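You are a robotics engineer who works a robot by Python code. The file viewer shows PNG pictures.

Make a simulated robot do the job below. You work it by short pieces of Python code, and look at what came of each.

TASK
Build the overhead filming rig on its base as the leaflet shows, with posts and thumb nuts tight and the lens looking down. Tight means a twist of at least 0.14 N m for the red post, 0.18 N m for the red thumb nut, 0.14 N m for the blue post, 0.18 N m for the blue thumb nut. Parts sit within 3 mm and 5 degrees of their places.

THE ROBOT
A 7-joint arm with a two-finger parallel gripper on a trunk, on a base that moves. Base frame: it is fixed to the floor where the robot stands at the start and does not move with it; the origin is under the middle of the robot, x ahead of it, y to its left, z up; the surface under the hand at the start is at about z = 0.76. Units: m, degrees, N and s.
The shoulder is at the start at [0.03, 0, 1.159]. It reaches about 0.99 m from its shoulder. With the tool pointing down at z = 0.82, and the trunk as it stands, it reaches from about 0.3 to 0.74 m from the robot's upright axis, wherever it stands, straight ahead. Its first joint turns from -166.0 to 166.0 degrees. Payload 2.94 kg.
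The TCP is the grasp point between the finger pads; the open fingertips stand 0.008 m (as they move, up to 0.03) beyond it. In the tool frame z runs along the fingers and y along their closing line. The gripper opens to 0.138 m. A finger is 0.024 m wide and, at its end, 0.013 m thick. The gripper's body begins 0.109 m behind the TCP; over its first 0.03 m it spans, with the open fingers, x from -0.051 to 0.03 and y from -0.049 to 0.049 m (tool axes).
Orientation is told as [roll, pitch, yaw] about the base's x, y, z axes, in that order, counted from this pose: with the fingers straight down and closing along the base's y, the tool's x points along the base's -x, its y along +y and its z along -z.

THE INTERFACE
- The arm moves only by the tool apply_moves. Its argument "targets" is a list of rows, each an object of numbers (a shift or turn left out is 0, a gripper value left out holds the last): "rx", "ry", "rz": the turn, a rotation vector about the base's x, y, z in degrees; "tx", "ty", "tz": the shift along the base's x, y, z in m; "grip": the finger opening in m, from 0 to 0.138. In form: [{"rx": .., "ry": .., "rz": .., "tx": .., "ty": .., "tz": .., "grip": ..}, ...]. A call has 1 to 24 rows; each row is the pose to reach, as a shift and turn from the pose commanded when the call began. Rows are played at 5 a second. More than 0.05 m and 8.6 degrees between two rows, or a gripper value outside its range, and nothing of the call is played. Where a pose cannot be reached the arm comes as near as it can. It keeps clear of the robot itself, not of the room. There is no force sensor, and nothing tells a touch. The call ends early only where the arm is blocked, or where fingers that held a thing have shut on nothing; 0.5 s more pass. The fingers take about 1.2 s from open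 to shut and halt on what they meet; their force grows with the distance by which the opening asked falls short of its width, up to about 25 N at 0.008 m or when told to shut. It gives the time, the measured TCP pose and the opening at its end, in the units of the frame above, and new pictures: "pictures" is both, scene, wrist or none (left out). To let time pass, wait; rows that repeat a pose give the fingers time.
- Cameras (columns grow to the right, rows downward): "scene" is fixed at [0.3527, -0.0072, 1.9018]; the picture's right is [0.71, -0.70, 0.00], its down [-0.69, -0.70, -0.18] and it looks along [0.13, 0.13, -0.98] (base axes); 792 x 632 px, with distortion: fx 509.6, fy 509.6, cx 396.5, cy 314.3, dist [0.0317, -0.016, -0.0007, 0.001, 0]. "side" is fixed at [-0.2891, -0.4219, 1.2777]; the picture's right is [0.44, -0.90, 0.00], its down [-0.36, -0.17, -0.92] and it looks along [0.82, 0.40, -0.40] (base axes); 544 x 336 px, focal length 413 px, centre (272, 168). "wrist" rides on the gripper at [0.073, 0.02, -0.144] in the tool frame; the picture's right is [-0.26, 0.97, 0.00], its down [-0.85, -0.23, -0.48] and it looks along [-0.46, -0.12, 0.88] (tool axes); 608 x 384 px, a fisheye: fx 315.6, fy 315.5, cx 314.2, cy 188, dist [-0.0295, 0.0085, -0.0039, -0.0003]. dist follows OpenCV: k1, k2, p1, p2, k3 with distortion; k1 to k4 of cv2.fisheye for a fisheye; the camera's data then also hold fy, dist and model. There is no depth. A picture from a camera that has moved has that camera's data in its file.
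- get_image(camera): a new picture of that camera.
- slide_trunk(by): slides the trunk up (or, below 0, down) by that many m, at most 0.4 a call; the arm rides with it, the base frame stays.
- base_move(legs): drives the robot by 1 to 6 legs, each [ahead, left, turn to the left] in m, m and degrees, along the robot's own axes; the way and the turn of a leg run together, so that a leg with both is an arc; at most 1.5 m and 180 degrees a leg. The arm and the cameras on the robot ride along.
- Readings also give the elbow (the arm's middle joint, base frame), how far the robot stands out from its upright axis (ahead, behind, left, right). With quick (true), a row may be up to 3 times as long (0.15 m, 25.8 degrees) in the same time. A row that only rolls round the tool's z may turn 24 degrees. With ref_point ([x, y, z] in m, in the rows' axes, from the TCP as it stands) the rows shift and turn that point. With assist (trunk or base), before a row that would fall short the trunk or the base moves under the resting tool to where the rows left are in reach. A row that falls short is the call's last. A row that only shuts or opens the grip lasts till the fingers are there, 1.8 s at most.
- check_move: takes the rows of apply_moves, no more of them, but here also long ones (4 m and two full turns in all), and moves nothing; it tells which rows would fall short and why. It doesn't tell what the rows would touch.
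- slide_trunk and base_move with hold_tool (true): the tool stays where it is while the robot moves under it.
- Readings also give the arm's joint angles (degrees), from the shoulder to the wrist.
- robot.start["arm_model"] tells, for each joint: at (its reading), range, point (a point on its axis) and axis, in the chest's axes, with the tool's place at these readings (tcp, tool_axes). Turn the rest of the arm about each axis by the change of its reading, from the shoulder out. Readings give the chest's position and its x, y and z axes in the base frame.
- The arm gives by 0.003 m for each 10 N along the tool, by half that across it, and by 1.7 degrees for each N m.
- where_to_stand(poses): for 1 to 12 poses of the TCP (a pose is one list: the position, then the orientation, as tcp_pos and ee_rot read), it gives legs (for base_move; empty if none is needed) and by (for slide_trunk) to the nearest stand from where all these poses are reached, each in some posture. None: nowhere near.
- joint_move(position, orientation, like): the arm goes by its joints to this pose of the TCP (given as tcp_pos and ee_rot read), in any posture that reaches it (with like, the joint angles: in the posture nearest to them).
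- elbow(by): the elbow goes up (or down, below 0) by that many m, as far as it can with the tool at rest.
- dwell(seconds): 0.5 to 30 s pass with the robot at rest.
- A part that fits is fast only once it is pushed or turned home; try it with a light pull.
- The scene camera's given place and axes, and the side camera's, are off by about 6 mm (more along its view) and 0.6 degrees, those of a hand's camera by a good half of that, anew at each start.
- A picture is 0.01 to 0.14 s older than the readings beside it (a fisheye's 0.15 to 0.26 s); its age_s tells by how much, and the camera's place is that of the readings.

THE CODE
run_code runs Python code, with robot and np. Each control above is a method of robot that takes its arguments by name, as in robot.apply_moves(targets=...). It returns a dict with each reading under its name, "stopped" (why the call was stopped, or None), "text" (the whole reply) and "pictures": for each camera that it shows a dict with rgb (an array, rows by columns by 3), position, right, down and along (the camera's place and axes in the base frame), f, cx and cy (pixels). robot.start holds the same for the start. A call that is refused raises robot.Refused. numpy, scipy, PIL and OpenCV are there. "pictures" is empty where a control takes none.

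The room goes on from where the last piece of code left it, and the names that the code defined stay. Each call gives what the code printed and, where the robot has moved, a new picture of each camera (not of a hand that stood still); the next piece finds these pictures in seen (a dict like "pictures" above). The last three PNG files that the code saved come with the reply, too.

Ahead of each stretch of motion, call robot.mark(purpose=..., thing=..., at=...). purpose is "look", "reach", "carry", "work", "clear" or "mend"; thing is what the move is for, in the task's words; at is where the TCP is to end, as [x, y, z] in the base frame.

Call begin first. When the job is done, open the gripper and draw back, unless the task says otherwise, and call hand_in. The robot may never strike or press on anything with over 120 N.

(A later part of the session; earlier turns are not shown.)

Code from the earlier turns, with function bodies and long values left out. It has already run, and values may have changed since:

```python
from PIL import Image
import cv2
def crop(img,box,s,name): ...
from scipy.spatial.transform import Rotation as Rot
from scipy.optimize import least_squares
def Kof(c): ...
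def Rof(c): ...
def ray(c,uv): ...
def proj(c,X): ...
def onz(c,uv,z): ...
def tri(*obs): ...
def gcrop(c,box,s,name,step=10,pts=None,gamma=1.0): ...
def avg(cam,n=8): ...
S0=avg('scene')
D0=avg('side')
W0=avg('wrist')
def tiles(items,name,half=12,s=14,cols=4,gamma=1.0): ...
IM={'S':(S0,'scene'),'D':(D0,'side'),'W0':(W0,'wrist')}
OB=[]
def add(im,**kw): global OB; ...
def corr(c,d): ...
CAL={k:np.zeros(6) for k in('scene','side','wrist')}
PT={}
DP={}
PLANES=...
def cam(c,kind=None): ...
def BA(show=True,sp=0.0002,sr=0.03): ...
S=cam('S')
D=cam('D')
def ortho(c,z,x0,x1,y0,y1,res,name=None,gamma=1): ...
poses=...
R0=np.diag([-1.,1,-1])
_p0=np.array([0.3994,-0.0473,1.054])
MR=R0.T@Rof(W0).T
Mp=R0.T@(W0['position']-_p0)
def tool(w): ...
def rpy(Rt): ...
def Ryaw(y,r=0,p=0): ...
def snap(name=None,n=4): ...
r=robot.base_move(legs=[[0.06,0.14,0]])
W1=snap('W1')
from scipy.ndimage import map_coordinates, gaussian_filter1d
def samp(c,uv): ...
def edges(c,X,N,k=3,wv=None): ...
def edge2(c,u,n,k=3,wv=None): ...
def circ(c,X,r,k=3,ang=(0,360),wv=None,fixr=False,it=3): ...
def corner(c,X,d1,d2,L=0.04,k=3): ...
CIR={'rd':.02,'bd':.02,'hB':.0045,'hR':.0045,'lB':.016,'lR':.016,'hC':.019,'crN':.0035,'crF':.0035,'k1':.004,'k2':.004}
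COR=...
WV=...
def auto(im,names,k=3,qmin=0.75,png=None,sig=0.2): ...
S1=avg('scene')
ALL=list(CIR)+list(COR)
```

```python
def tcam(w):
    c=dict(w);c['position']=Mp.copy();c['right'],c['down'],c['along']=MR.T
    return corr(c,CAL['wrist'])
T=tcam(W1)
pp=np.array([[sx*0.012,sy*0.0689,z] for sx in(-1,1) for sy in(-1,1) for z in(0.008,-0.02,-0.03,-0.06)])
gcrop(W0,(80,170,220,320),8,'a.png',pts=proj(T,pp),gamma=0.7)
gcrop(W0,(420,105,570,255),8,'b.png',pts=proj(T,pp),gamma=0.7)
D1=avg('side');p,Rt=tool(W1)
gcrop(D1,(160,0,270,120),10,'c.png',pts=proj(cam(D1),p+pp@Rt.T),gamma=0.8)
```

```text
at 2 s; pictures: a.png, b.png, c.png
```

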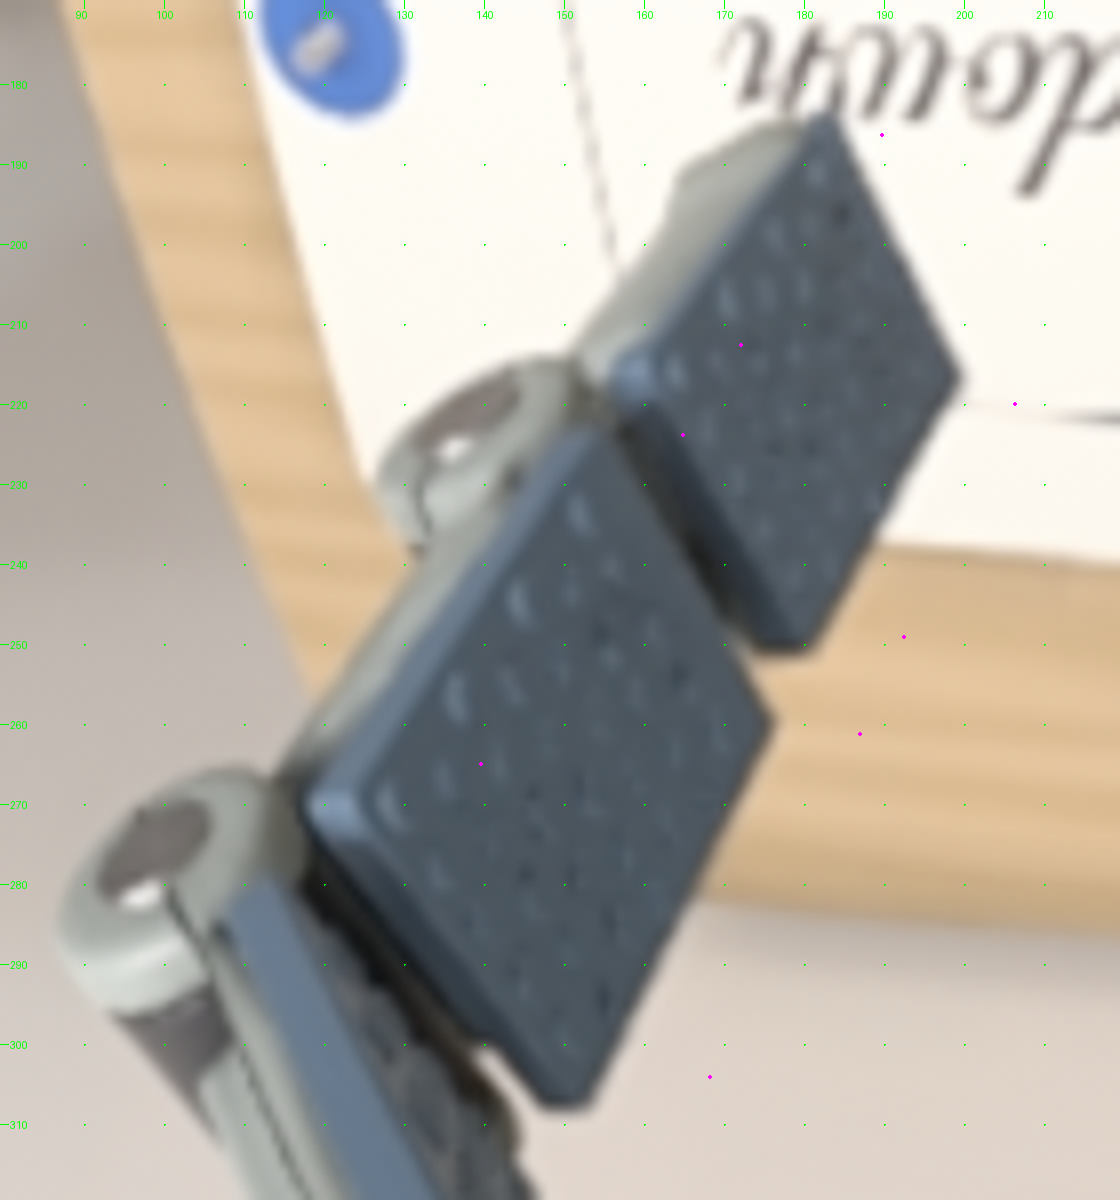

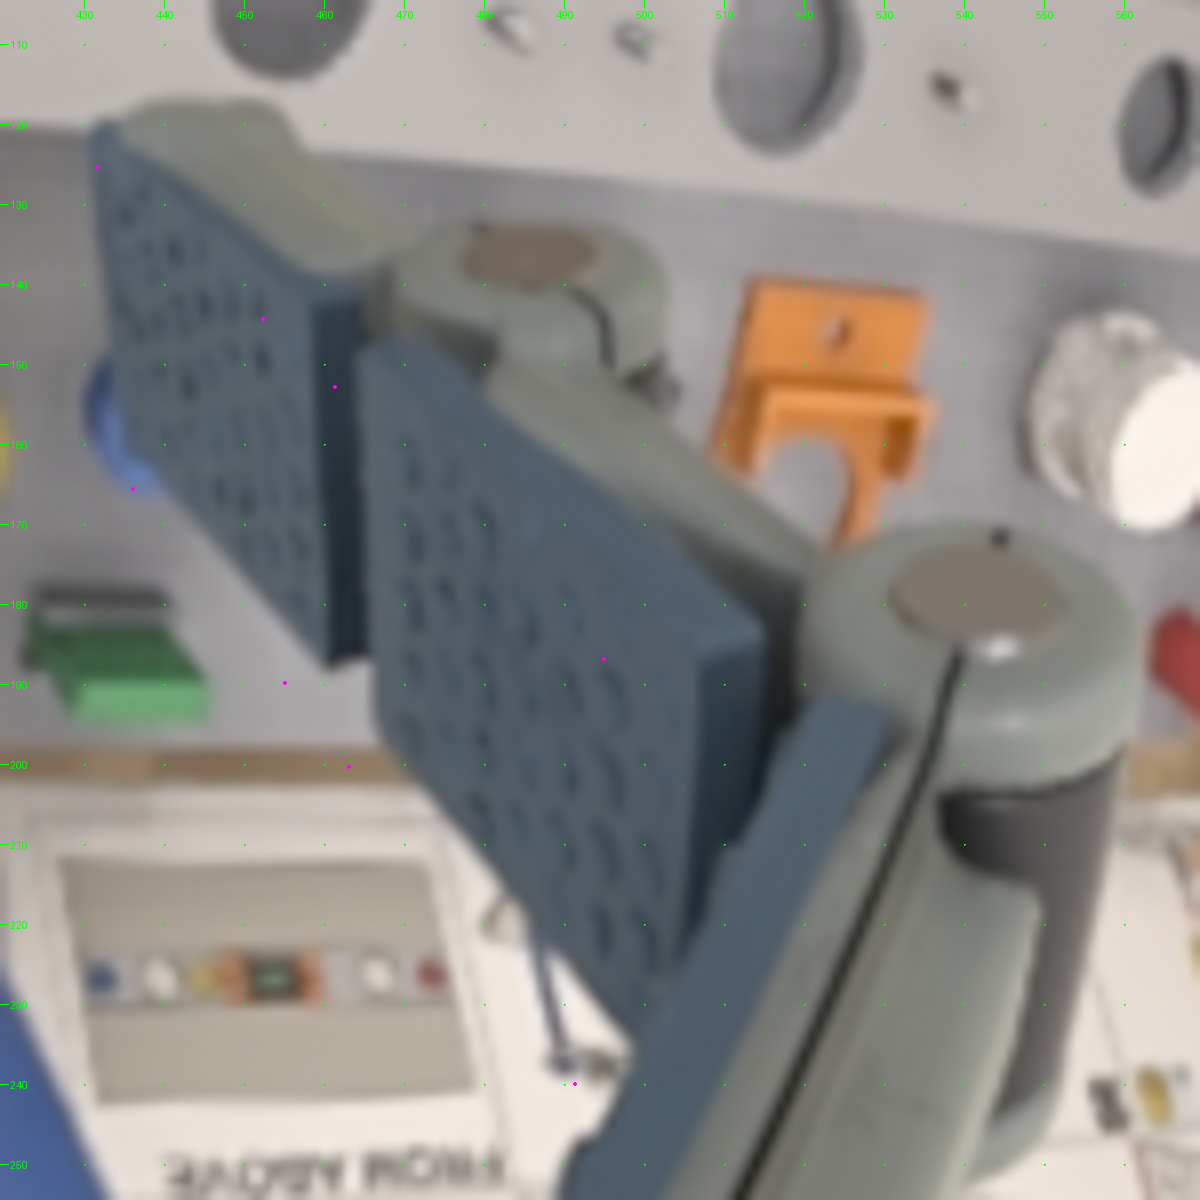

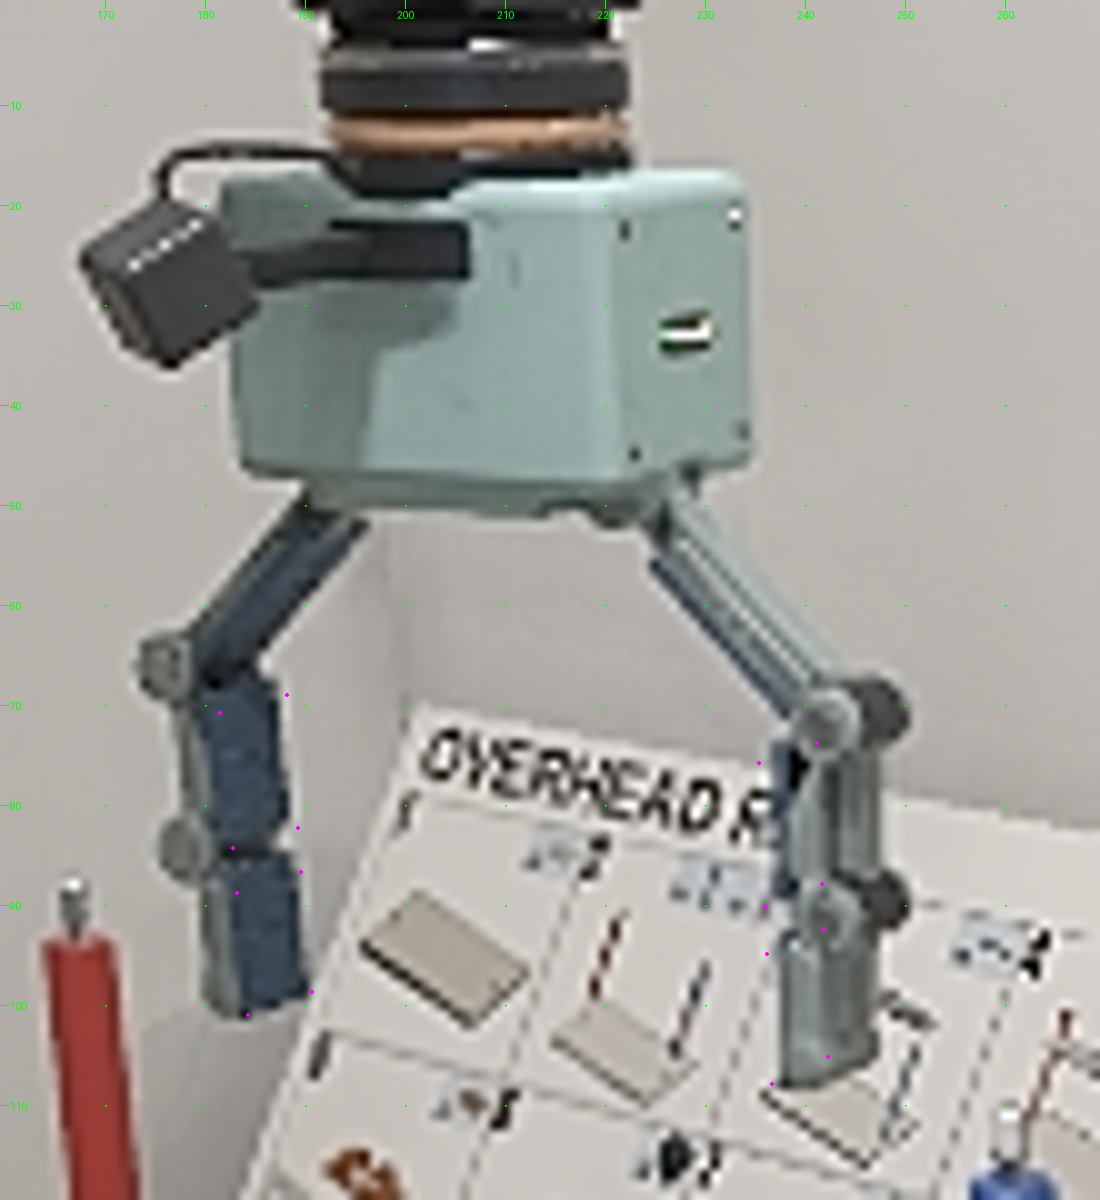

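```python
FING=[ # rows of (sx,sy,u,v)
 [(1,-1,183.2,183.2),(-1,-1,200,216.7),(1,1,430.7,120),(-1,1,435,161)],
 [(1,-1,161,216),(-1,-1,181.3,251.3),(1,1,458.5,142),(-1,1,460.5,188)],
 [(1,-1,153.5,222.5),(-1,-1,176.6,259.5),(1,1,464.5,148),(-1,1,466.5,195.5)],
 [(1,-1,124,271),(-1,-1,153.2,308.5),(1,1,506.5,185.5)],
 [(1,-1,98.5,276),(1,1,541.5,178.8)],[(1,-1,137.5,221),(1,1,485.5,136.8)]]
FX=np.array([[.012,.07,.008],[.012,.07,-.026],[.012,.07,-.03],[.012,.07,-.064],[.014,.08,-.066],[.014,.08,-.028]])
TC0=dict(W0);TC0['position']=Mp.copy();TC0['right'],TC0['down'],TC0['along']=MR.T
from scipy.sparse import lil_matrix
def BA(show=True,sp=0.0005,sr=0.08):
    global FX
    names=sorted({o[1] for o in OB}); wi=[k for k in IM if IM[k][1]=='wrist' and any(o[0]==k for o in OB)]
    for n in names:
        if n not in PT:
            ob=[(cam(o[0]),o[2]) for o in OB if o[1]==n]
            PT[n]=tri(*ob)[0] if len(ob)>1 else onz(*ob[0],0.79)
    x0=np.r_[np.concatenate([CAL[k] for k in CAL]),np.concatenate([DP.get(k,np.zeros(6)) for k in wi]),np.concatenate([PT[n] for n in names]),FX.ravel()]
    by={k:[o for o in OB if o[0]==k] for k in IM}; by={k:(v,np.array([o[2] for o in v]),np.array([o[3] for o in v])[:,None]) for k,v in by.items() if v}
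    o0=18+6*len(wi)
    FA=np.array([(i,)+f for i,row in enumerate(FING) for f in row]);fi=FA[:,0].astype(int)
    def un(x): return {k:x[6*i:6*i+6] for i,k in enumerate(CAL)},{k:x[18+6*i:24+6*i] for i,k in enumerate(wi)},{n:x[o0+3*i:o0+3+3*i] for i,n in enumerate(names)}
    def res(x):
        C,Dp,Q=un(x);r=[];F=x[-18:].reshape(6,3)
        r.append(((proj(corr(TC0,C['wrist']),F[fi]*np.c_[FA[:,1:3],np.ones(len(FA))])-FA[:,3:])/0.7).ravel())
        r.append([(F[0,2]-0.008)/0.001]);r.append((F[:4,0]-0.012)/0.0004)
        for k,(ob,uv,sg) in by.items():
            c=corr(IM[k][0],C[IM[k][1]]+Dp.get(k,0))
            r.append(((proj(c,np.array([Q[o[1]] for o in ob]))-uv)/sg).ravel())
        for k in C:
            s=0.55 if k=='wrist' else 1
            r.append(C[k]/(s*np.array([.004,.004,.007,.007,.007,.007])))
        for k in Dp: r.append(Dp[k]/np.r_[[sp]*3,[np.radians(sr)]*3])
        for pl in PLANES:
            z=np.array([Q[n][2] for n in pl if n in Q])
            if len(z): r.append((z-z.mean())/0.0002)
        r.append(np.array([(Q[n][2]-0.8)/10 for n in names]))
        return np.concatenate(r)
    s=least_squares(res,x0,x_scale=0.001,loss='soft_l1',f_scale=2,max_nfev=15)
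    C,Dp,Q=un(s.x);CAL.update(C);PT.update(Q);DP.update(Dp);FX=s.x[-18:].reshape(6,3)
    sd=np.sqrt(np.diag(np.linalg.pinv(s.jac.T@s.jac)));Cs,_,Qs=un(sd)
    print('cost',s.cost,len(s.fun),'fing rms',np.std(s.fun[:2*len(FA)])*0.7)
    for k in C: print(k,C[k][:3]*1000,np.degrees(C[k][3:]),'sd',(Cs[k][:3]*1000).round(1),np.degrees(Cs[k][3:]).round(2))
    for k in wi: print(' dp',k,(Rof(IM[k][0]).T@Dp[k][:3]*1000).round(2),np.degrees(Rof(IM[k][0]).T@Dp[k][3:]).round(2))
    if show:
        for n in names:
            if show is True or n in show: print(n,Q[n],(Qs[n]*1000).round(1))
    for o in OB:
        e=proj(cam(o[0]),PT[o[1]])-o[2]
        if np.linalg.norm(e)>3*o[3]: print('res',o[0],o[1],e.round(1))
BA(['btop','rd','bd']);print(FX)
CP=np.array([0.4594,0.0927,1.054]);CR=R0.copy();CY=0.0;CT=np.zeros(2);CG=0.138
def Rc(y,t): return Rot.from_rotvec(np.radians([t[0],t[1],0])).as_matrix()@Ryaw(y)
def plan(way,yaw=None,tilt=None,grip=None,v=0.04,w=8.0,nmin=2,yspan=(0,1),gspan=(0,0.7),blend=0.03,ease=True):
    W=np.vstack([CP,np.array(way,float).reshape(-1,3)])
    pts=[W[0]]
    for i in range(1,len(W)-1):
        a,b=W[i-1]-W[i],W[i+1]-W[i];la,lb=np.linalg.norm(a),np.linalg.norm(b)
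        A=W[i]+a/la*min(blend,la*.5);B=W[i]+b/lb*min(blend,lb*.5)
        pts+=[(1-t)**2*A+2*t*(1-t)*W[i]+t*t*B for t in np.linspace(0,1,9)]
    pts=np.array(pts+[W[-1]]);s=np.r_[0,np.cumsum(np.linalg.norm(np.diff(pts,axis=0),axis=1)+1e-9)];L=s[-1]
    yaw=CY if yaw is None else yaw; tilt=CT if tilt is None else np.array(tilt,float)
    n=nmin
    while True:
        k=np.arange(n)+.5; sp=np.minimum(1,np.minimum(k,n-k)/2.5) if ease else np.ones(n); f=np.r_[0,np.cumsum(sp)/sp.sum()]
        fy=np.clip((f-yspan[0])/(yspan[1]-yspan[0]),0,1)
        if np.diff(f).max()*L<=v and np.diff(fy).max()*(abs(yaw-CY)+np.linalg.norm(tilt-CT))<=w: break
        n+=1
    out=[]
    for a,b in zip(f[1:],fy[1:]):
        g=None if grip is None or a<gspan[0] else grip
        out.append((np.array([np.interp(a*L,s,pts[:,j]) for j in range(3)]),CY+(yaw-CY)*b,CT+(tilt-CT)*b,g))
    return out
def rows(pl):
    R=[]
    for p,y,t,g in pl:
        if np.allclose(t,CT): rv=-Rc(CY,CT)[:,2]*(y-CY)
        else:
            rv=np.degrees(Rot.from_matrix(Rc(y,t)@Rc(CY,CT).T).as_rotvec())
        d=p-CP;row=dict(tx=d[0],ty=d[1],tz=d[2],rx=rv[0],ry=rv[1],rz=rv[2])
        if g is not None: row['grip']=g
        R.append({k:float(x) for k,x in row.items()})
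    return R
LOG=[]
def run(pl,quiet=False):
    global CP,CY,CT,CG,LAST
    while pl:
        ch,pl=pl[:24],pl[24:]
        r=robot.apply_moves(targets=rows(ch),pictures='wrist');LAST=r
        CP,CY,CT=ch[-1][0].copy(),ch[-1][1],np.array(ch[-1][2])
        for c in ch:
            if c[3] is not None: CG=c[3]
        p,Rt=tool(r['pictures']['wrist'])
        er=np.degrees(Rot.from_matrix(Rt@Rc(CY,CT).T).as_rotvec())
        LOG.append((CP.copy(),CY,p,er,np.array(r['tcp_pos'])))
        if not quiet: print('t',r['time'],'cmd',CP,round(CY,1),'err cam',((p-CP)*1000).round(1),er.round(2),'read',((np.array(r['tcp_pos'])-CP)*1000).round(1),r['ee_rot'],'open',r['opening'],'j',r['joint angles'],'trunk',r['trunk travel left (down, up)'][1])
        if r['stopped']:
            print('STOPPED',r['text']); raise RuntimeError('stopped')
    return r
def go(way,**kw): return run(plan(way,**kw))
def grip(g,n=1): return run([(CP,CY,CT,g)]*n)
def chk(pl): print(len(pl),robot.check_move(targets=rows(pl[::-1][::(len(pl)+23)//24][::-1]))['text'])
b=PT['btop']
pl=plan([b[0],b[1],1.05],yaw=90,grip=0.06);chk(pl)
run(pl)
W2=snap('W2')
```

```text
cost 33.20800789695991 307 fing rms 0.4081314572985637
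scene [0.2959 5.2792 2.0954] [-0.3592 -0.3841  0.0115] sd [2.7 2.9 3.6] [0.16 0.16 0.09]
side [-1.3234 -1.4096 -1.26  ] [-0.1049 -0.0678  0.2131] sd [2.3 2.7 3.7] [0.13 0.13 0.1 ]
wrist [3.7792 2.8788 1.9531] [0.039  0.1414 0.1205] sd [0.3 0.7 2.3] [0.14 0.09 0.06]
 dp W0 [-0.14 -0.12  0.33] [-0.02  0.   -0.04]
 dp W1 [-0.25 -0.17 -0.55] [-0.04  0.06  0.04]
bd [ 0.4354 -0.3924  0.7804] [1.5 2.2 3. ]
btop [0.5728 0.0336 0.991 ] [1.6 0.7 2.5]
rd [ 0.5474 -0.062   0.7803] [1.7 0.9 3. ]
[[ 0.0121  0.0709  0.009 ]
 [ 0.0117  0.0719 -0.0241]
 [ 0.0119  0.0722 -0.0308]
 [ 0.0118  0.0726 -0.0649]
 [ 0.0136  0.0849 -0.0691]
 [ 0.014   0.0834 -0.0291]]
14 every row is in reach
t 5.1 cmd [0.5728 0.0336 1.05  ] 90.0 err cam [-0.2  1.3 -0.9] [ 0.21 -0.27  0.  ] read [ 1.5  1.  -0.8] [-0.2, 0.0, 90.1] open 0.06 j [20.6, 24.1, 10.4, 97.4, -4.8, 58.7, -98.7] trunk 0.075
tool [0.5726 0.0349 1.0491] [-0.27 -0.21 90.  ]
at 5 s; pictures: scene, wrist, side
```

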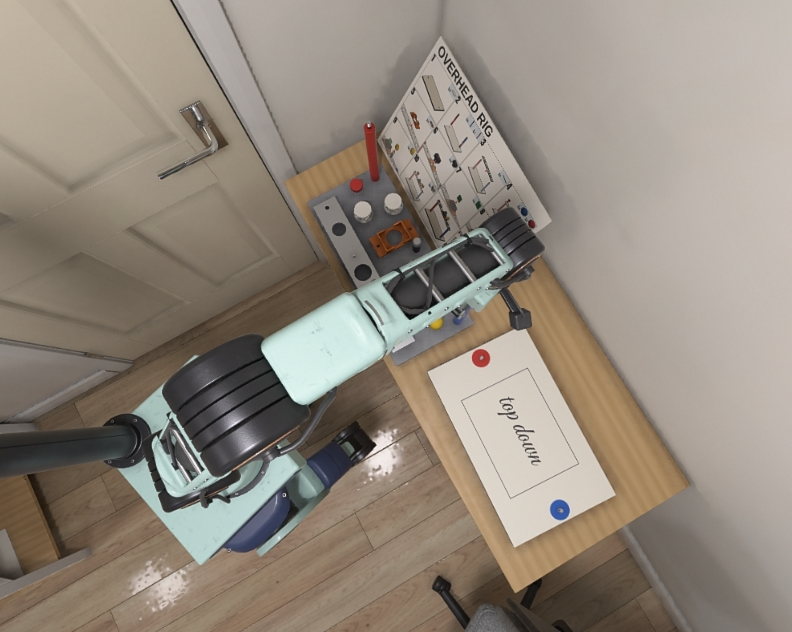

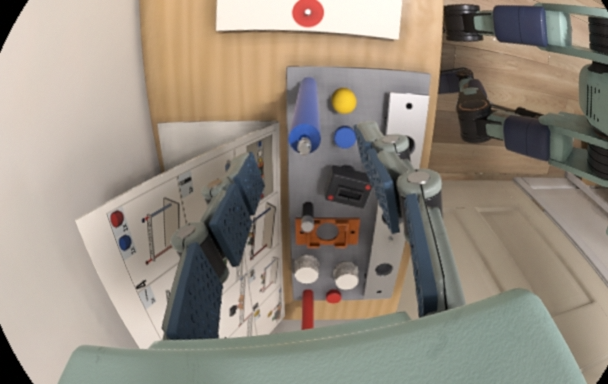

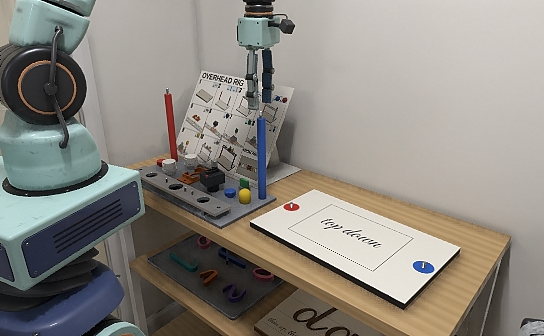

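```python
auto('W2',ALL,png='a.png')
c=cam('W2')
f=circ(c,PT['btop'],0.01,k=4);print(f['X'],f['r'],f['q'],f['uv'],proj(c,PT['btop']))
gcrop(W2,(270,60,390,200),9,'b.png',pts=np.vstack([f['e'],f['uv']]))
gcrop(W2,(270,160,400,330),8,'c.png',gamma=0.7)
```

```text
W2 hB [-2.5  0. ] r0.0041 q1.00 | W2 hR [-1.4 -0.2] r0.0039 q0.97 | W2 lR [-1.7 -0.1] r0.0155 q0.82 | W2 crN [-2.1 -0. ] r0.0030 q1.00 | W2 crF [-1.8  0.3] r0.0034 q0.85 | W2 k1 [-2.3  0. ] r0.0030 q1.00 | W2 k2 [-2.3  0.2] r0.0030 q1.00 | W2 cFL [-2.3  1.5] r0.0000 q0.97 | W2 cNL [-2.9  0.2] r0.0000 q1.00 | W2 xNB [-2.9  0.5] r0.0000 q0.77 | W2 xFB [-2.8  0.4] r0.0000 q0.81 | W2 xFR [-1.5  1.1] r0.0000 q0.90 | W2 xNR [-1.5  1. ] r0.0000 q0.87 | 
[0.5748 0.0333 0.991 ] 0.010845894746823515 0.8166666666666667 [304.2452 138.6752] [307.3009 138.3252]
at 5 s; pictures: a.png, b.png, c.png
```

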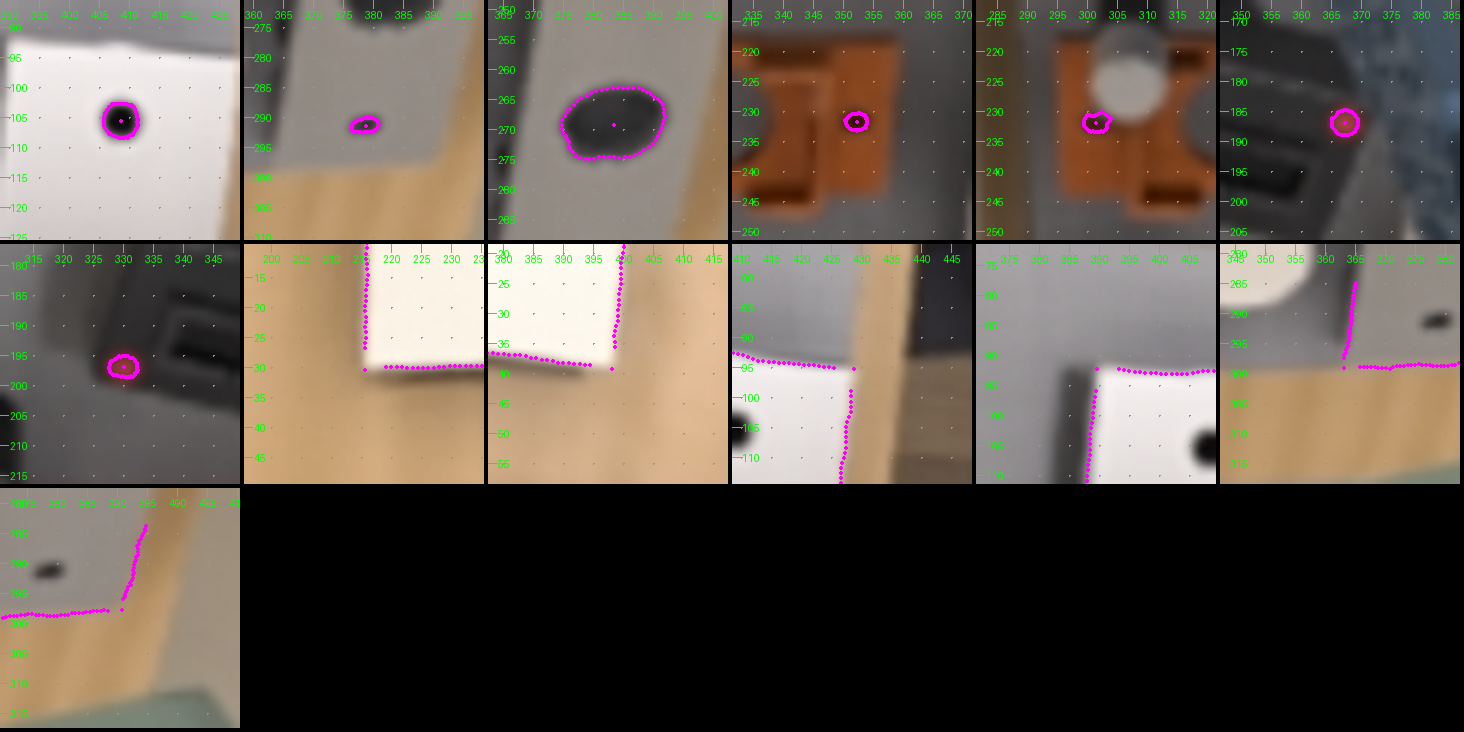

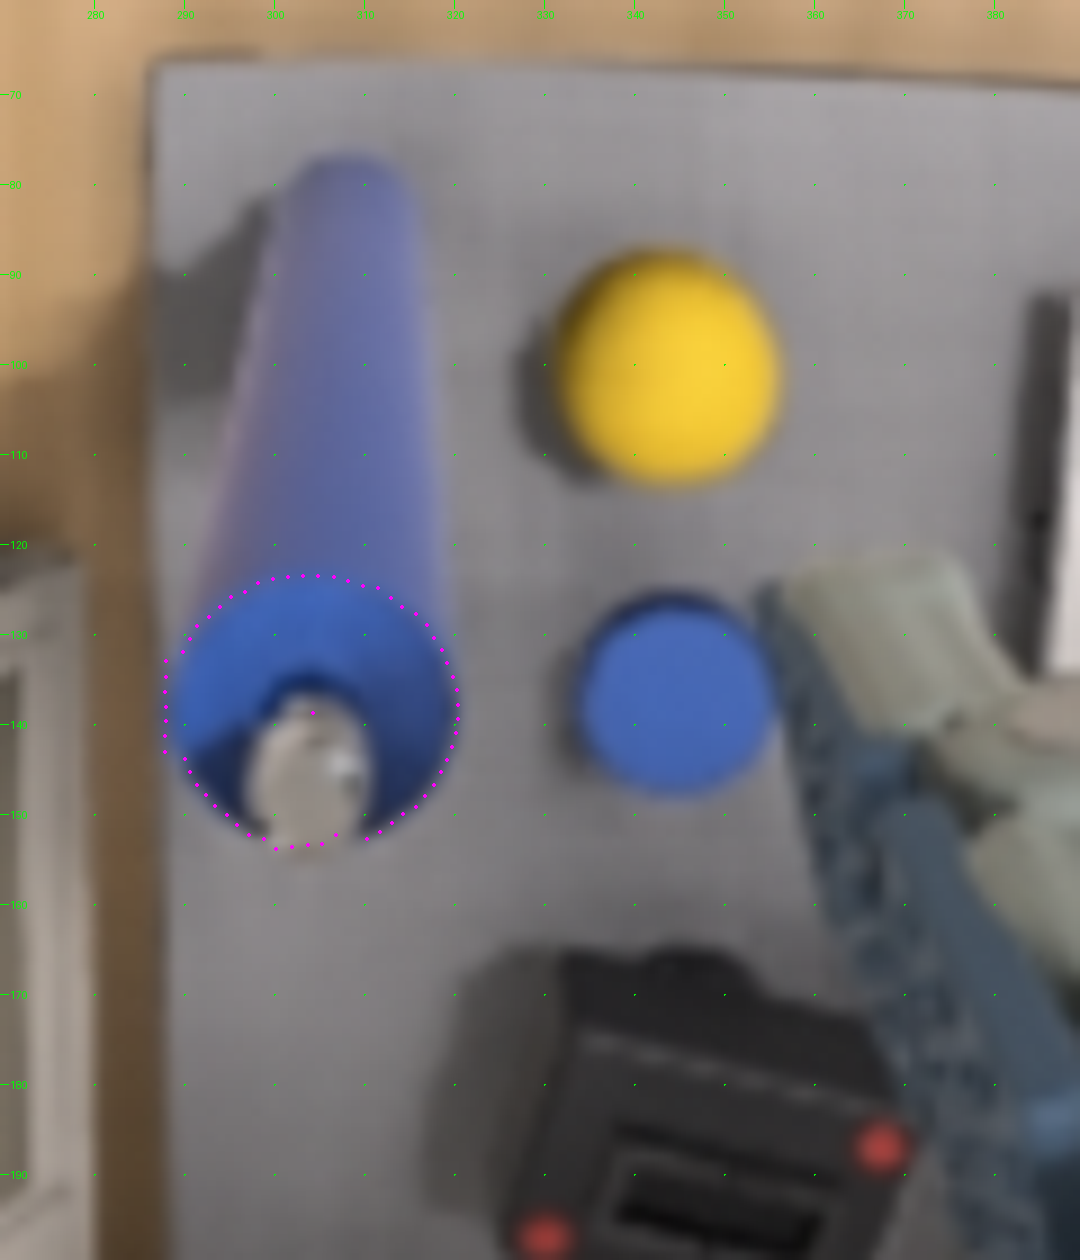

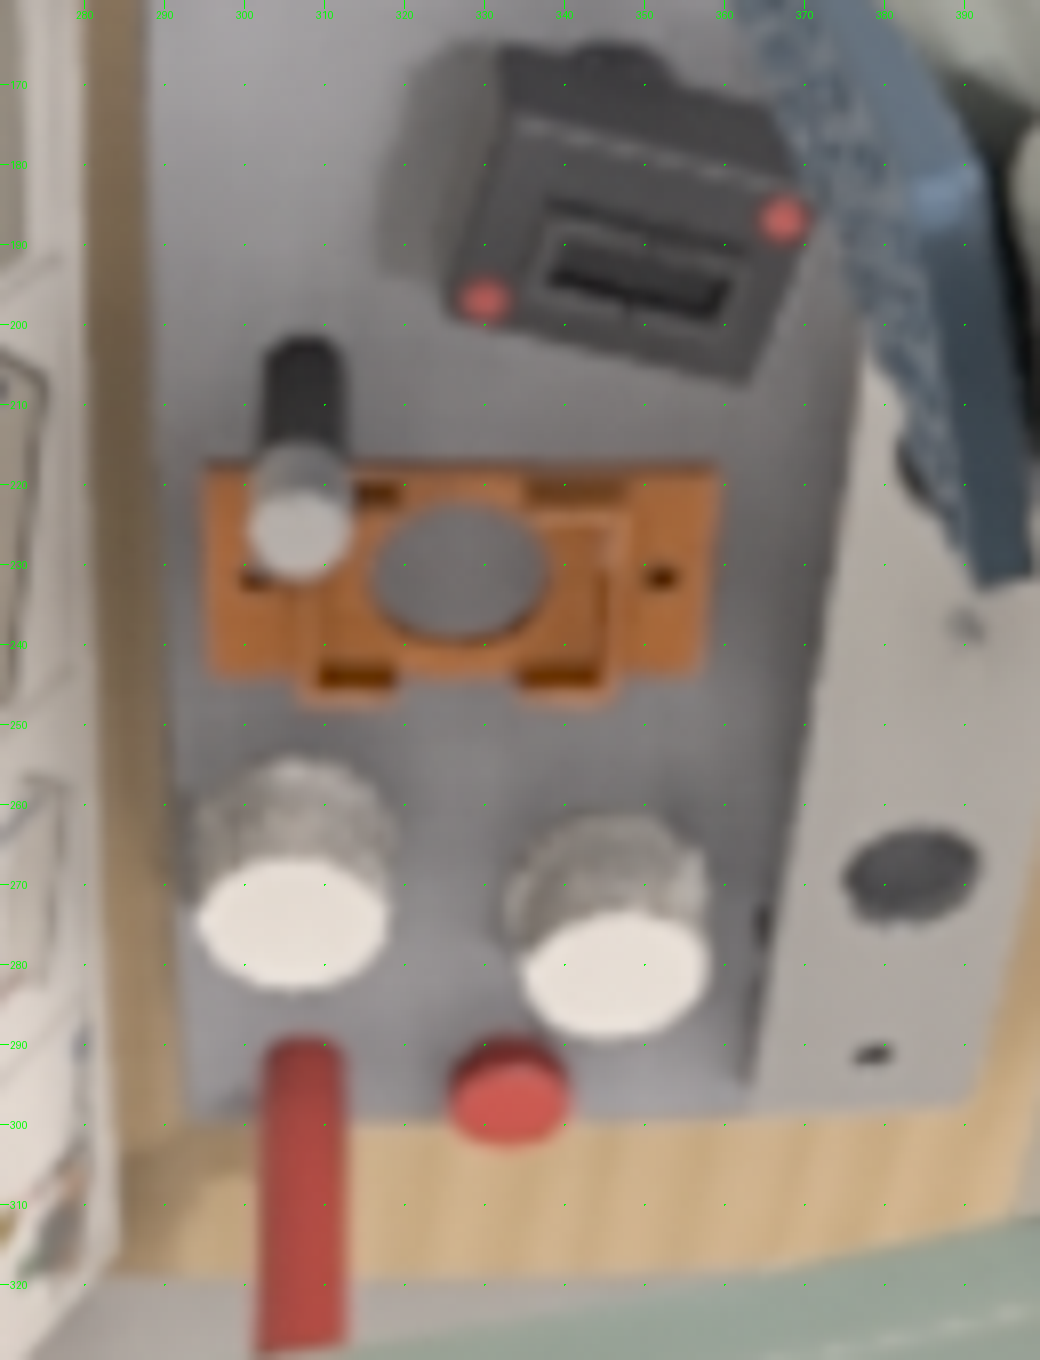

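```python
CIR.update(btop=0.0108,bn=0.0149,rn=0.0149,L1=0.02,L2=0.02,hC=0.0196,k1=.003,k2=.003,crN=.003,crF=.003,hB=.0042,hR=.0042,rtop=0.0108,mic=0.0085)
add('W2',btop=(*f['uv'],0.25),mic=(306.8,226.3,0.4),rd=(308,12.5,1.0))
add('W1',mic=(426,187.3,0.4));add('S',mic=(416.7,240.8,0.4));add('D',mic=(213.5,160.8,0.7))
OB=[o for o in OB if not(o[0]=='W2' and o[1] in('crF','xFR','xNR'))]
BA(False)
for im in('W2','W1','W0','S'): auto(im,['btop','bn','rn','L1','L2','rtop','mic']+(['rd'] if im=='W2' else []),k=2,sig=0.25)
BA()
AM=robot.start['arm_model']
def fk(j):
    Rr=np.eye(3);t=np.zeros(3)
    for a,p,q,q0 in zip(AM['axis'],AM['point'],j,AM['at']):
        a=np.array(a)/np.linalg.norm(a);Rj=Rot.from_rotvec(a*np.radians(q-q0)).as_matrix();p=np.array(p)
        t=t+Rr@(p-Rj@p);Rr=Rr@Rj
    return Rr@np.array(AM['tcp'])+t,Rr@np.array(AM['tool_axes']).T
p,Rt=fk(LAST['joint angles']);print(p+[0.06,0.14,1.159],rpy(Rt));print(LAST['text'])
```

```text
cost 39.01681407311143 346 fing rms 0.3843589070088473
scene [ 1.0211  7.252  -2.758 ] [-0.1592 -0.4015 -0.03  ] sd [2.5 2.7 3.2] [0.14 0.13 0.09]
side [-0.1404 -1.0299 -3.6971] [-0.0857 -0.1109  0.2087] sd [2.2 2.4 3.4] [0.12 0.12 0.09]
wrist [3.5889 3.0581 1.0285] [-0.0507  0.2314  0.1531] sd [0.3 0.5 1.5] [0.08 0.08 0.06]
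 dp W0 [ 0.2  -0.16 -0.09] [-0.04 -0.02 -0.01]
 dp W1 [ 0.15  0.32 -0.63] [-0.01  0.02  0.08]
 dp W2 [-0.27 -0.16  0.77] [ 0.    0.09 -0.08]
W2 btop [ 0.  -0.1] r0.0110 q0.82 | W2 bn [0.7 0.4] r0.0146 q0.80 | W2 rn [-0.3  0.2] r0.0147 q0.78 | W2 L1 [-0.   0.1] r0.0197 q0.97 | W2 L2 [0.1 0.2] r0.0195 q0.95 | W2 mic [0.1 0.3] r0.0090 q0.85 | 
W1 bn [-0.2  0.1] r0.0147 q0.82 | W1 rn [0.2 0.3] r0.0150 q0.87 | W1 mic [0.1 0.6] r0.0093 q0.80 | 
W0 L1 [0.2 0.4] r0.0195 q0.93 | 
S bn [-0.5 -0.4] r0.0146 q0.88 | S L1 [0.2 0.1] r0.0193 q0.95 | S L2 [0.1 0.1] r0.0193 q0.97 | 
cost 39.303734140566235 354 fing rms 0.3859759757844899
scene [ 0.9734  7.3201 -2.9163] [-0.1597 -0.3988 -0.0233] sd [2.5 2.6 3.2] [0.14 0.13 0.09]
side [-0.2713 -0.663  -3.9897] [-0.0552 -0.1011  0.2178] sd [2.2 2.4 3.4] [0.12 0.12 0.09]
wrist [3.6281 3.0753 0.9095] [-0.0483  0.2192  0.1511] sd [0.3 0.5 1.5] [0.08 0.08 0.06]
 dp W0 [ 0.21 -0.15 -0.09] [-0.04 -0.02 -0.01]
 dp W1 [ 0.18  0.33 -0.68] [-0.01  0.02  0.07]
 dp W2 [-0.31 -0.19  0.85] [ 0.01  0.09 -0.06]
L1 [0.5976 0.36   0.8115] [1.  1.4 1.9]
L2 [0.6603 0.3254 0.8116] [1.1 1.4 1.9]
bd [ 0.4371 -0.3938  0.779 ] [0.9 1.6 1.9]
bn [0.5456 0.1154 0.7887] [0.7 0.6 1.9]
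btop [0.5744 0.0338 0.991 ] [0.6 0.5 1.5]
cFL [ 0.6705 -0.0766  0.7788] [1.  0.7 1.9]
cFR [ 0.5423 -0.4554  0.7789] [1.1 1.9 1.9]
cNL [0.4437 0.0003 0.7788] [0.7 0.5 1.9]
cNR [ 0.3156 -0.3783  0.7788] [1.1 1.6 1.9]
crF [0.65   0.26   0.7763] [1.1 1.1 2. ]
crN [0.5689 0.2828 0.7763] [0.9 1.2 2. ]
hB [0.4506 0.0902 0.7911] [0.7 0.5 1.8]
hC [0.4986 0.2587 0.7911] [0.7 1.  1.8]
hR [0.5467 0.4273 0.7911] [0.9 1.6 1.8]
k1 [0.5319 0.1775 0.8256] [0.7 0.7 1.8]
k2 [0.584  0.1792 0.8256] [0.8 0.8 1.8]
lB [0.4667 0.147  0.7911] [0.7 0.7 1.8]
lR [0.5304 0.3704 0.7911] [0.8 1.4 1.8]
mic [0.6275 0.2169 0.8271] [0.9 1.  1.9]
rd [ 0.5496 -0.0618  0.7789] [0.8 0.6 1.9]
rn [0.634  0.4219 0.7886] [1.1 1.7 2. ]
rtop [0.6824 0.4102 0.991 ] [1.3 1.6 1.5]
tFR [0.5971 0.0033 0.7688] [1.3 0.9 2.5]
tNR [0.4053 0.057  0.7689] [1.2 1.1 2.5]
xFB [0.4729 0.0665 0.791 ] [0.7 0.5 1.8]
xFR [0.5785 0.4365 0.7911] [1.  1.7 1.8]
xNB [0.419  0.0813 0.7911] [0.7 0.6 1.8]
xNR [0.5252 0.4515 0.7911] [1.  1.7 1.8]
[0.5732 0.0335 1.0506] [-0.2661 -0.0735 90.0962]
time: 5.1
tcp_pos: [0.5743, 0.0346, 1.0492]
ee_rot: [-0.2, 0.0, 90.1]
opening: 0.06
joint angles: [20.6, 24.1, 10.4, 97.4, -4.8, 58.7, -98.7]
elbow: [0.2572, 0.0833, 1.4707]
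joints allow a turn about the tool's z of: [320.0, -120.0]
trunk travel left (down, up): [-0.379, 0.075]
robot x, y, heading: [0.0603, 0.1425, 0.0]
stands out: [0.565, 0.283, 0.283, 0.283]
chest position: [0.0593, 0.1402, 1.1575]
chest axes: [[1.0, 0.0, 0.0001], [0.0, 1.0, -0.0001], [-0.0001, 0.0001, 1.0]]
at 5 s; pictures: none, as the robot has not moved
```

```python
def tpose(im):  # tool pose from the bundle-adjusted camera
    w=corr(IM[im][0],DP.get(im,np.zeros(6))); return tool(w)
p,Rt=tpose('W2');print(p,rpy(Rt),Rt.T@(PT['btop']-p))
d=PT['btop']-p
tgt=np.array([CP[0]+d[0],CP[1]+d[1],0.98]);print(tgt)
tgt[:2]=(tgt[:2]+PT['btop'][:2])/2
go(tgt,v=0.025)
W3=snap('W3');T=tcam(W3)
def flipT(w):
    c=tcam(w)
    for k in('position','right','down','along'): c[k]=R0@c[k]
    return c   # hand frame: origin TCP, axes as base at yaw 0
Hh=flipT(W3);f=circ(Hh,[0,0,0.011],0.011,k=5);print(f['X'],f['r'],f['q'])
gcrop(W3,(230,60,400,260),6,'b.png',pts=np.vstack([f['e'],f['uv']]))
```

```text
[0.5721 0.0347 1.0499] [-0.1813 -0.2158 89.9382] [ 0.0011 -0.0021  0.0589]
[0.575  0.0327 0.98  ]
t 6.6 cmd [0.5747 0.0332 0.98  ] 90.0 err cam [-0.1  0.4  0.6] [ 0.11 -0.24 -0.12] read [ 1.1 -0.1 -1.4] [-0.1, 0.0, 90.0] open 0.06 j [20.0, 30.1, 9.7, 101.0, -6.2, 49.3, -97.4] trunk 0.075
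tool [0.5747 0.0336 0.9806] [-0.24 -0.11 89.88]
[-0.0023  0.0008  0.011 ] 0.010747021996970758 0.6833333333333333
at 7 s; pictures: scene, wrist, side, b.png
```

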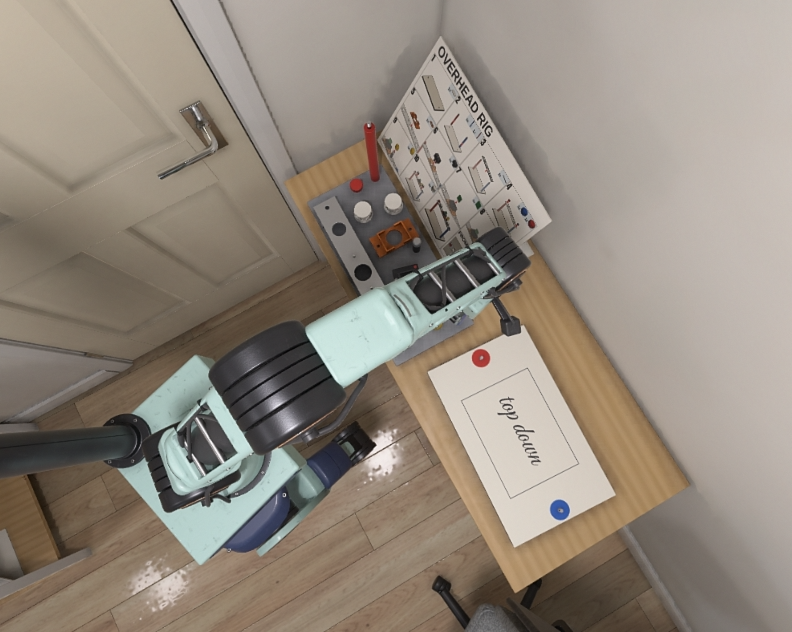

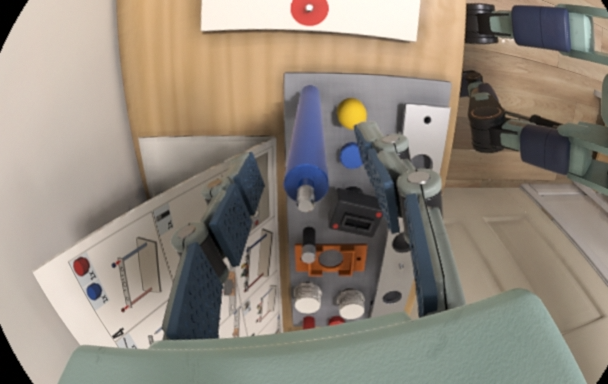

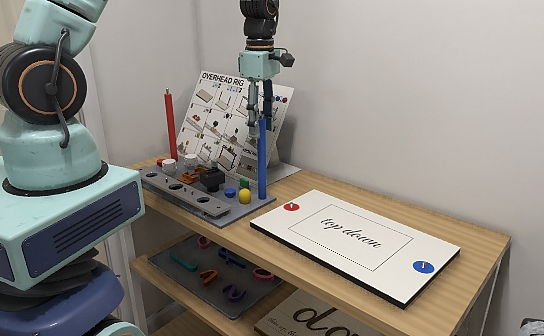

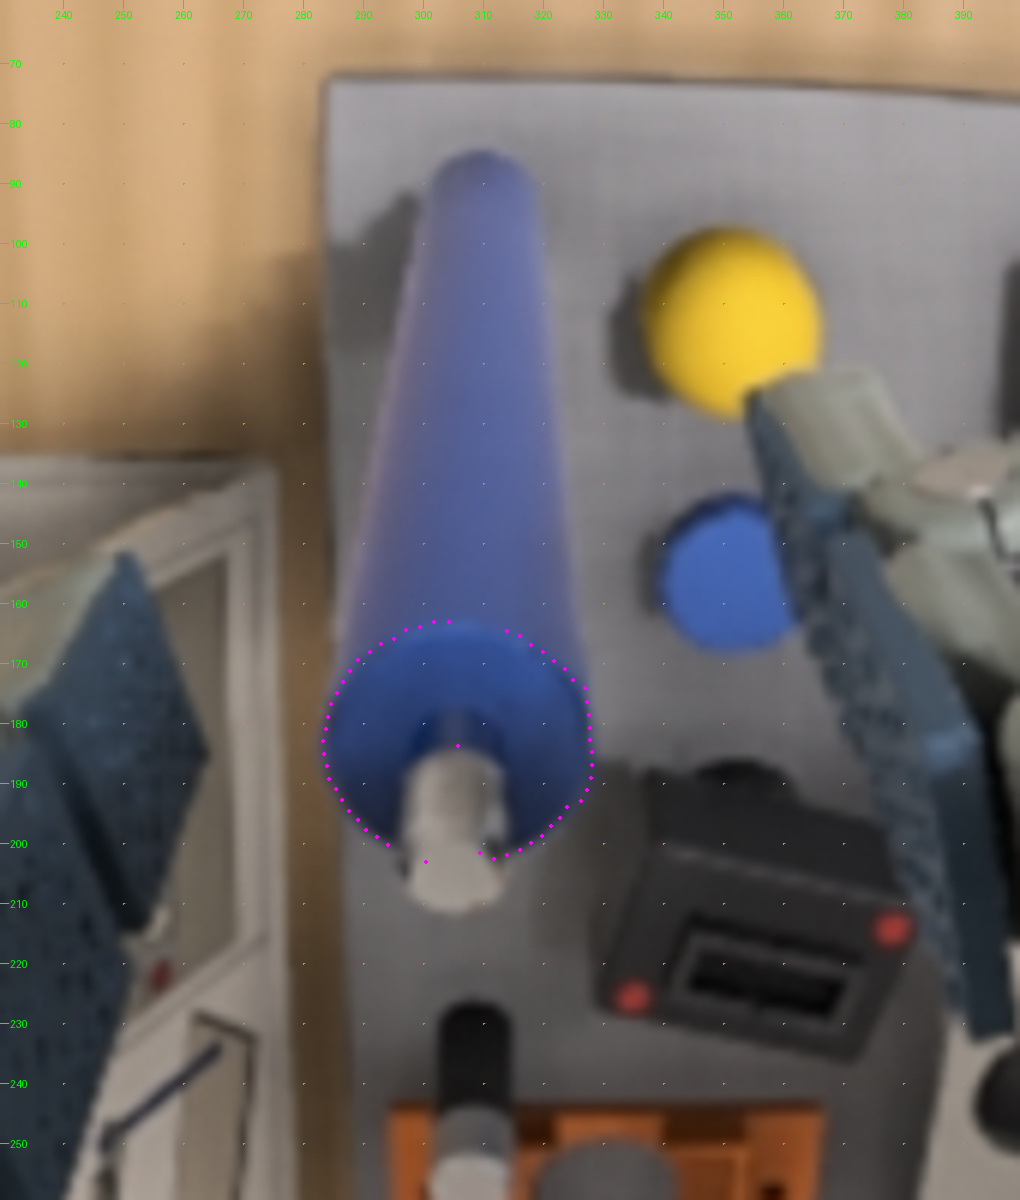

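```python
add('W3',btop=(*f['uv'],0.3))
auto('W3',['rd','cFL','cNL','hB','k1','k2','crN','L1','L2','mic','lR','xFB','xNB'],png='a.png')
BA(['btop','rd','bd','hC','tFR'],sp=0.0007,sr=0.1)
p,Rt=tpose('W3');print(p,rpy(Rt),Rt.T@(PT['btop']-p),PT['btop']-p)
for im in('W0','W1','W2','W3','S','D'): print(im,[ (proj(cam(im),PT['btop'])-o[2]).round(2) for o in OB if o[0]==im and o[1]=='btop'])
c=cam('W3');b=PT['btop']
a=np.radians(np.arange(0,360,10));ring=lambda X,r:np.array(X)+r*np.c_[np.cos(a_),np.sin(a_),0*a_]
a_=a
tiles([(cam(i),proj(cam(i),b),proj(cam(i),ring(b,0.011))) for i in('W0','W1','W2','W3')]+[(cam(i),proj(cam(i),[b[0],b[1],PT['tFR'][2]]),proj(cam(i),ring([b[0],b[1],PT['tFR'][2]],0.011))) for i in('W0','W1','W2','W3')],'b.png',half=25,s=7)
```

```text
W3 cFL [ 0.3 -0.8] r0.0000 q0.81 | W3 cNL [-0.9 -1.1] r0.0000 q1.00 | W3 hB [-0.7 -1.4] r0.0043 q1.00 | W3 k1 [-0.5 -1.7] r0.0030 q1.00 | W3 k2 [-0.4 -1.7] r0.0029 q1.00 | W3 crN [-0.8 -1.5] r0.0030 q1.00 | W3 L1 [-0.7 -1.2] r0.0194 q0.95 | W3 L2 [-0.6 -1.4] r0.0192 q0.87 | W3 mic [-0.4 -1.5] r0.0090 q0.78 | W3 lR [-0.5 -1.3] r0.0157 q0.92 | W3 xFB [-0.7 -2.1] r0.0000 q0.84 | W3 xNB [-1.2 -0.6] r0.0000 q0.94 | 
cost 46.377534769534165 386 fing rms 0.38527265887122264
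scene [ 0.7705  7.6981 -3.5705] [-0.1506 -0.3856 -0.0141] sd [2.5 2.6 3.4] [0.14 0.13 0.09]
side [-0.1198  0.1204 -5.3644] [-0.076  -0.0919  0.2295] sd [2.2 2.4 3.6] [0.12 0.12 0.09]
wrist [3.5719 3.1737 1.0778] [-0.0175  0.2291  0.1482] sd [0.3 0.5 1.5] [0.07 0.08 0.06]
 dp W0 [ 0.19 -0.32 -0.51] [-0.05  0.   -0.02]
 dp W1 [ 0.18  0.4  -1.22] [-0.03  0.03  0.06]
 dp W2 [-0.39 -0.51  0.56] [ 0.    0.06 -0.09]
 dp W3 [0.33 0.81 1.2 ] [0.02 0.04 0.04]
bd [ 0.437  -0.3947  0.7775] [1.  1.7 1.9]
btop [0.5745 0.0337 0.99  ] [0.6 0.5 1.5]
hC [0.4987 0.2589 0.7897] [0.7 1.1 1.9]
rd [ 0.5498 -0.0622  0.7774] [0.7 0.7 1.9]
tFR [0.5973 0.003  0.7673] [1.3 0.9 2.6]
[0.5748 0.0345 0.9818] [-0.2023 -0.1335 89.9193] [ 0.0008  0.0003 -0.0081] [-0.0003 -0.0009  0.0081]
W0 [array([-0.3 ,  0.08])]
W1 [array([-0.14, -0.1 ])]
W2 [array([-0.01, -0.02])]
W3 [array([-0.04,  0.1 ])]
S [array([-0.19,  0.26])]
D [array([0.02, 0.05])]
at 7 s; pictures: a.png, b.png
```

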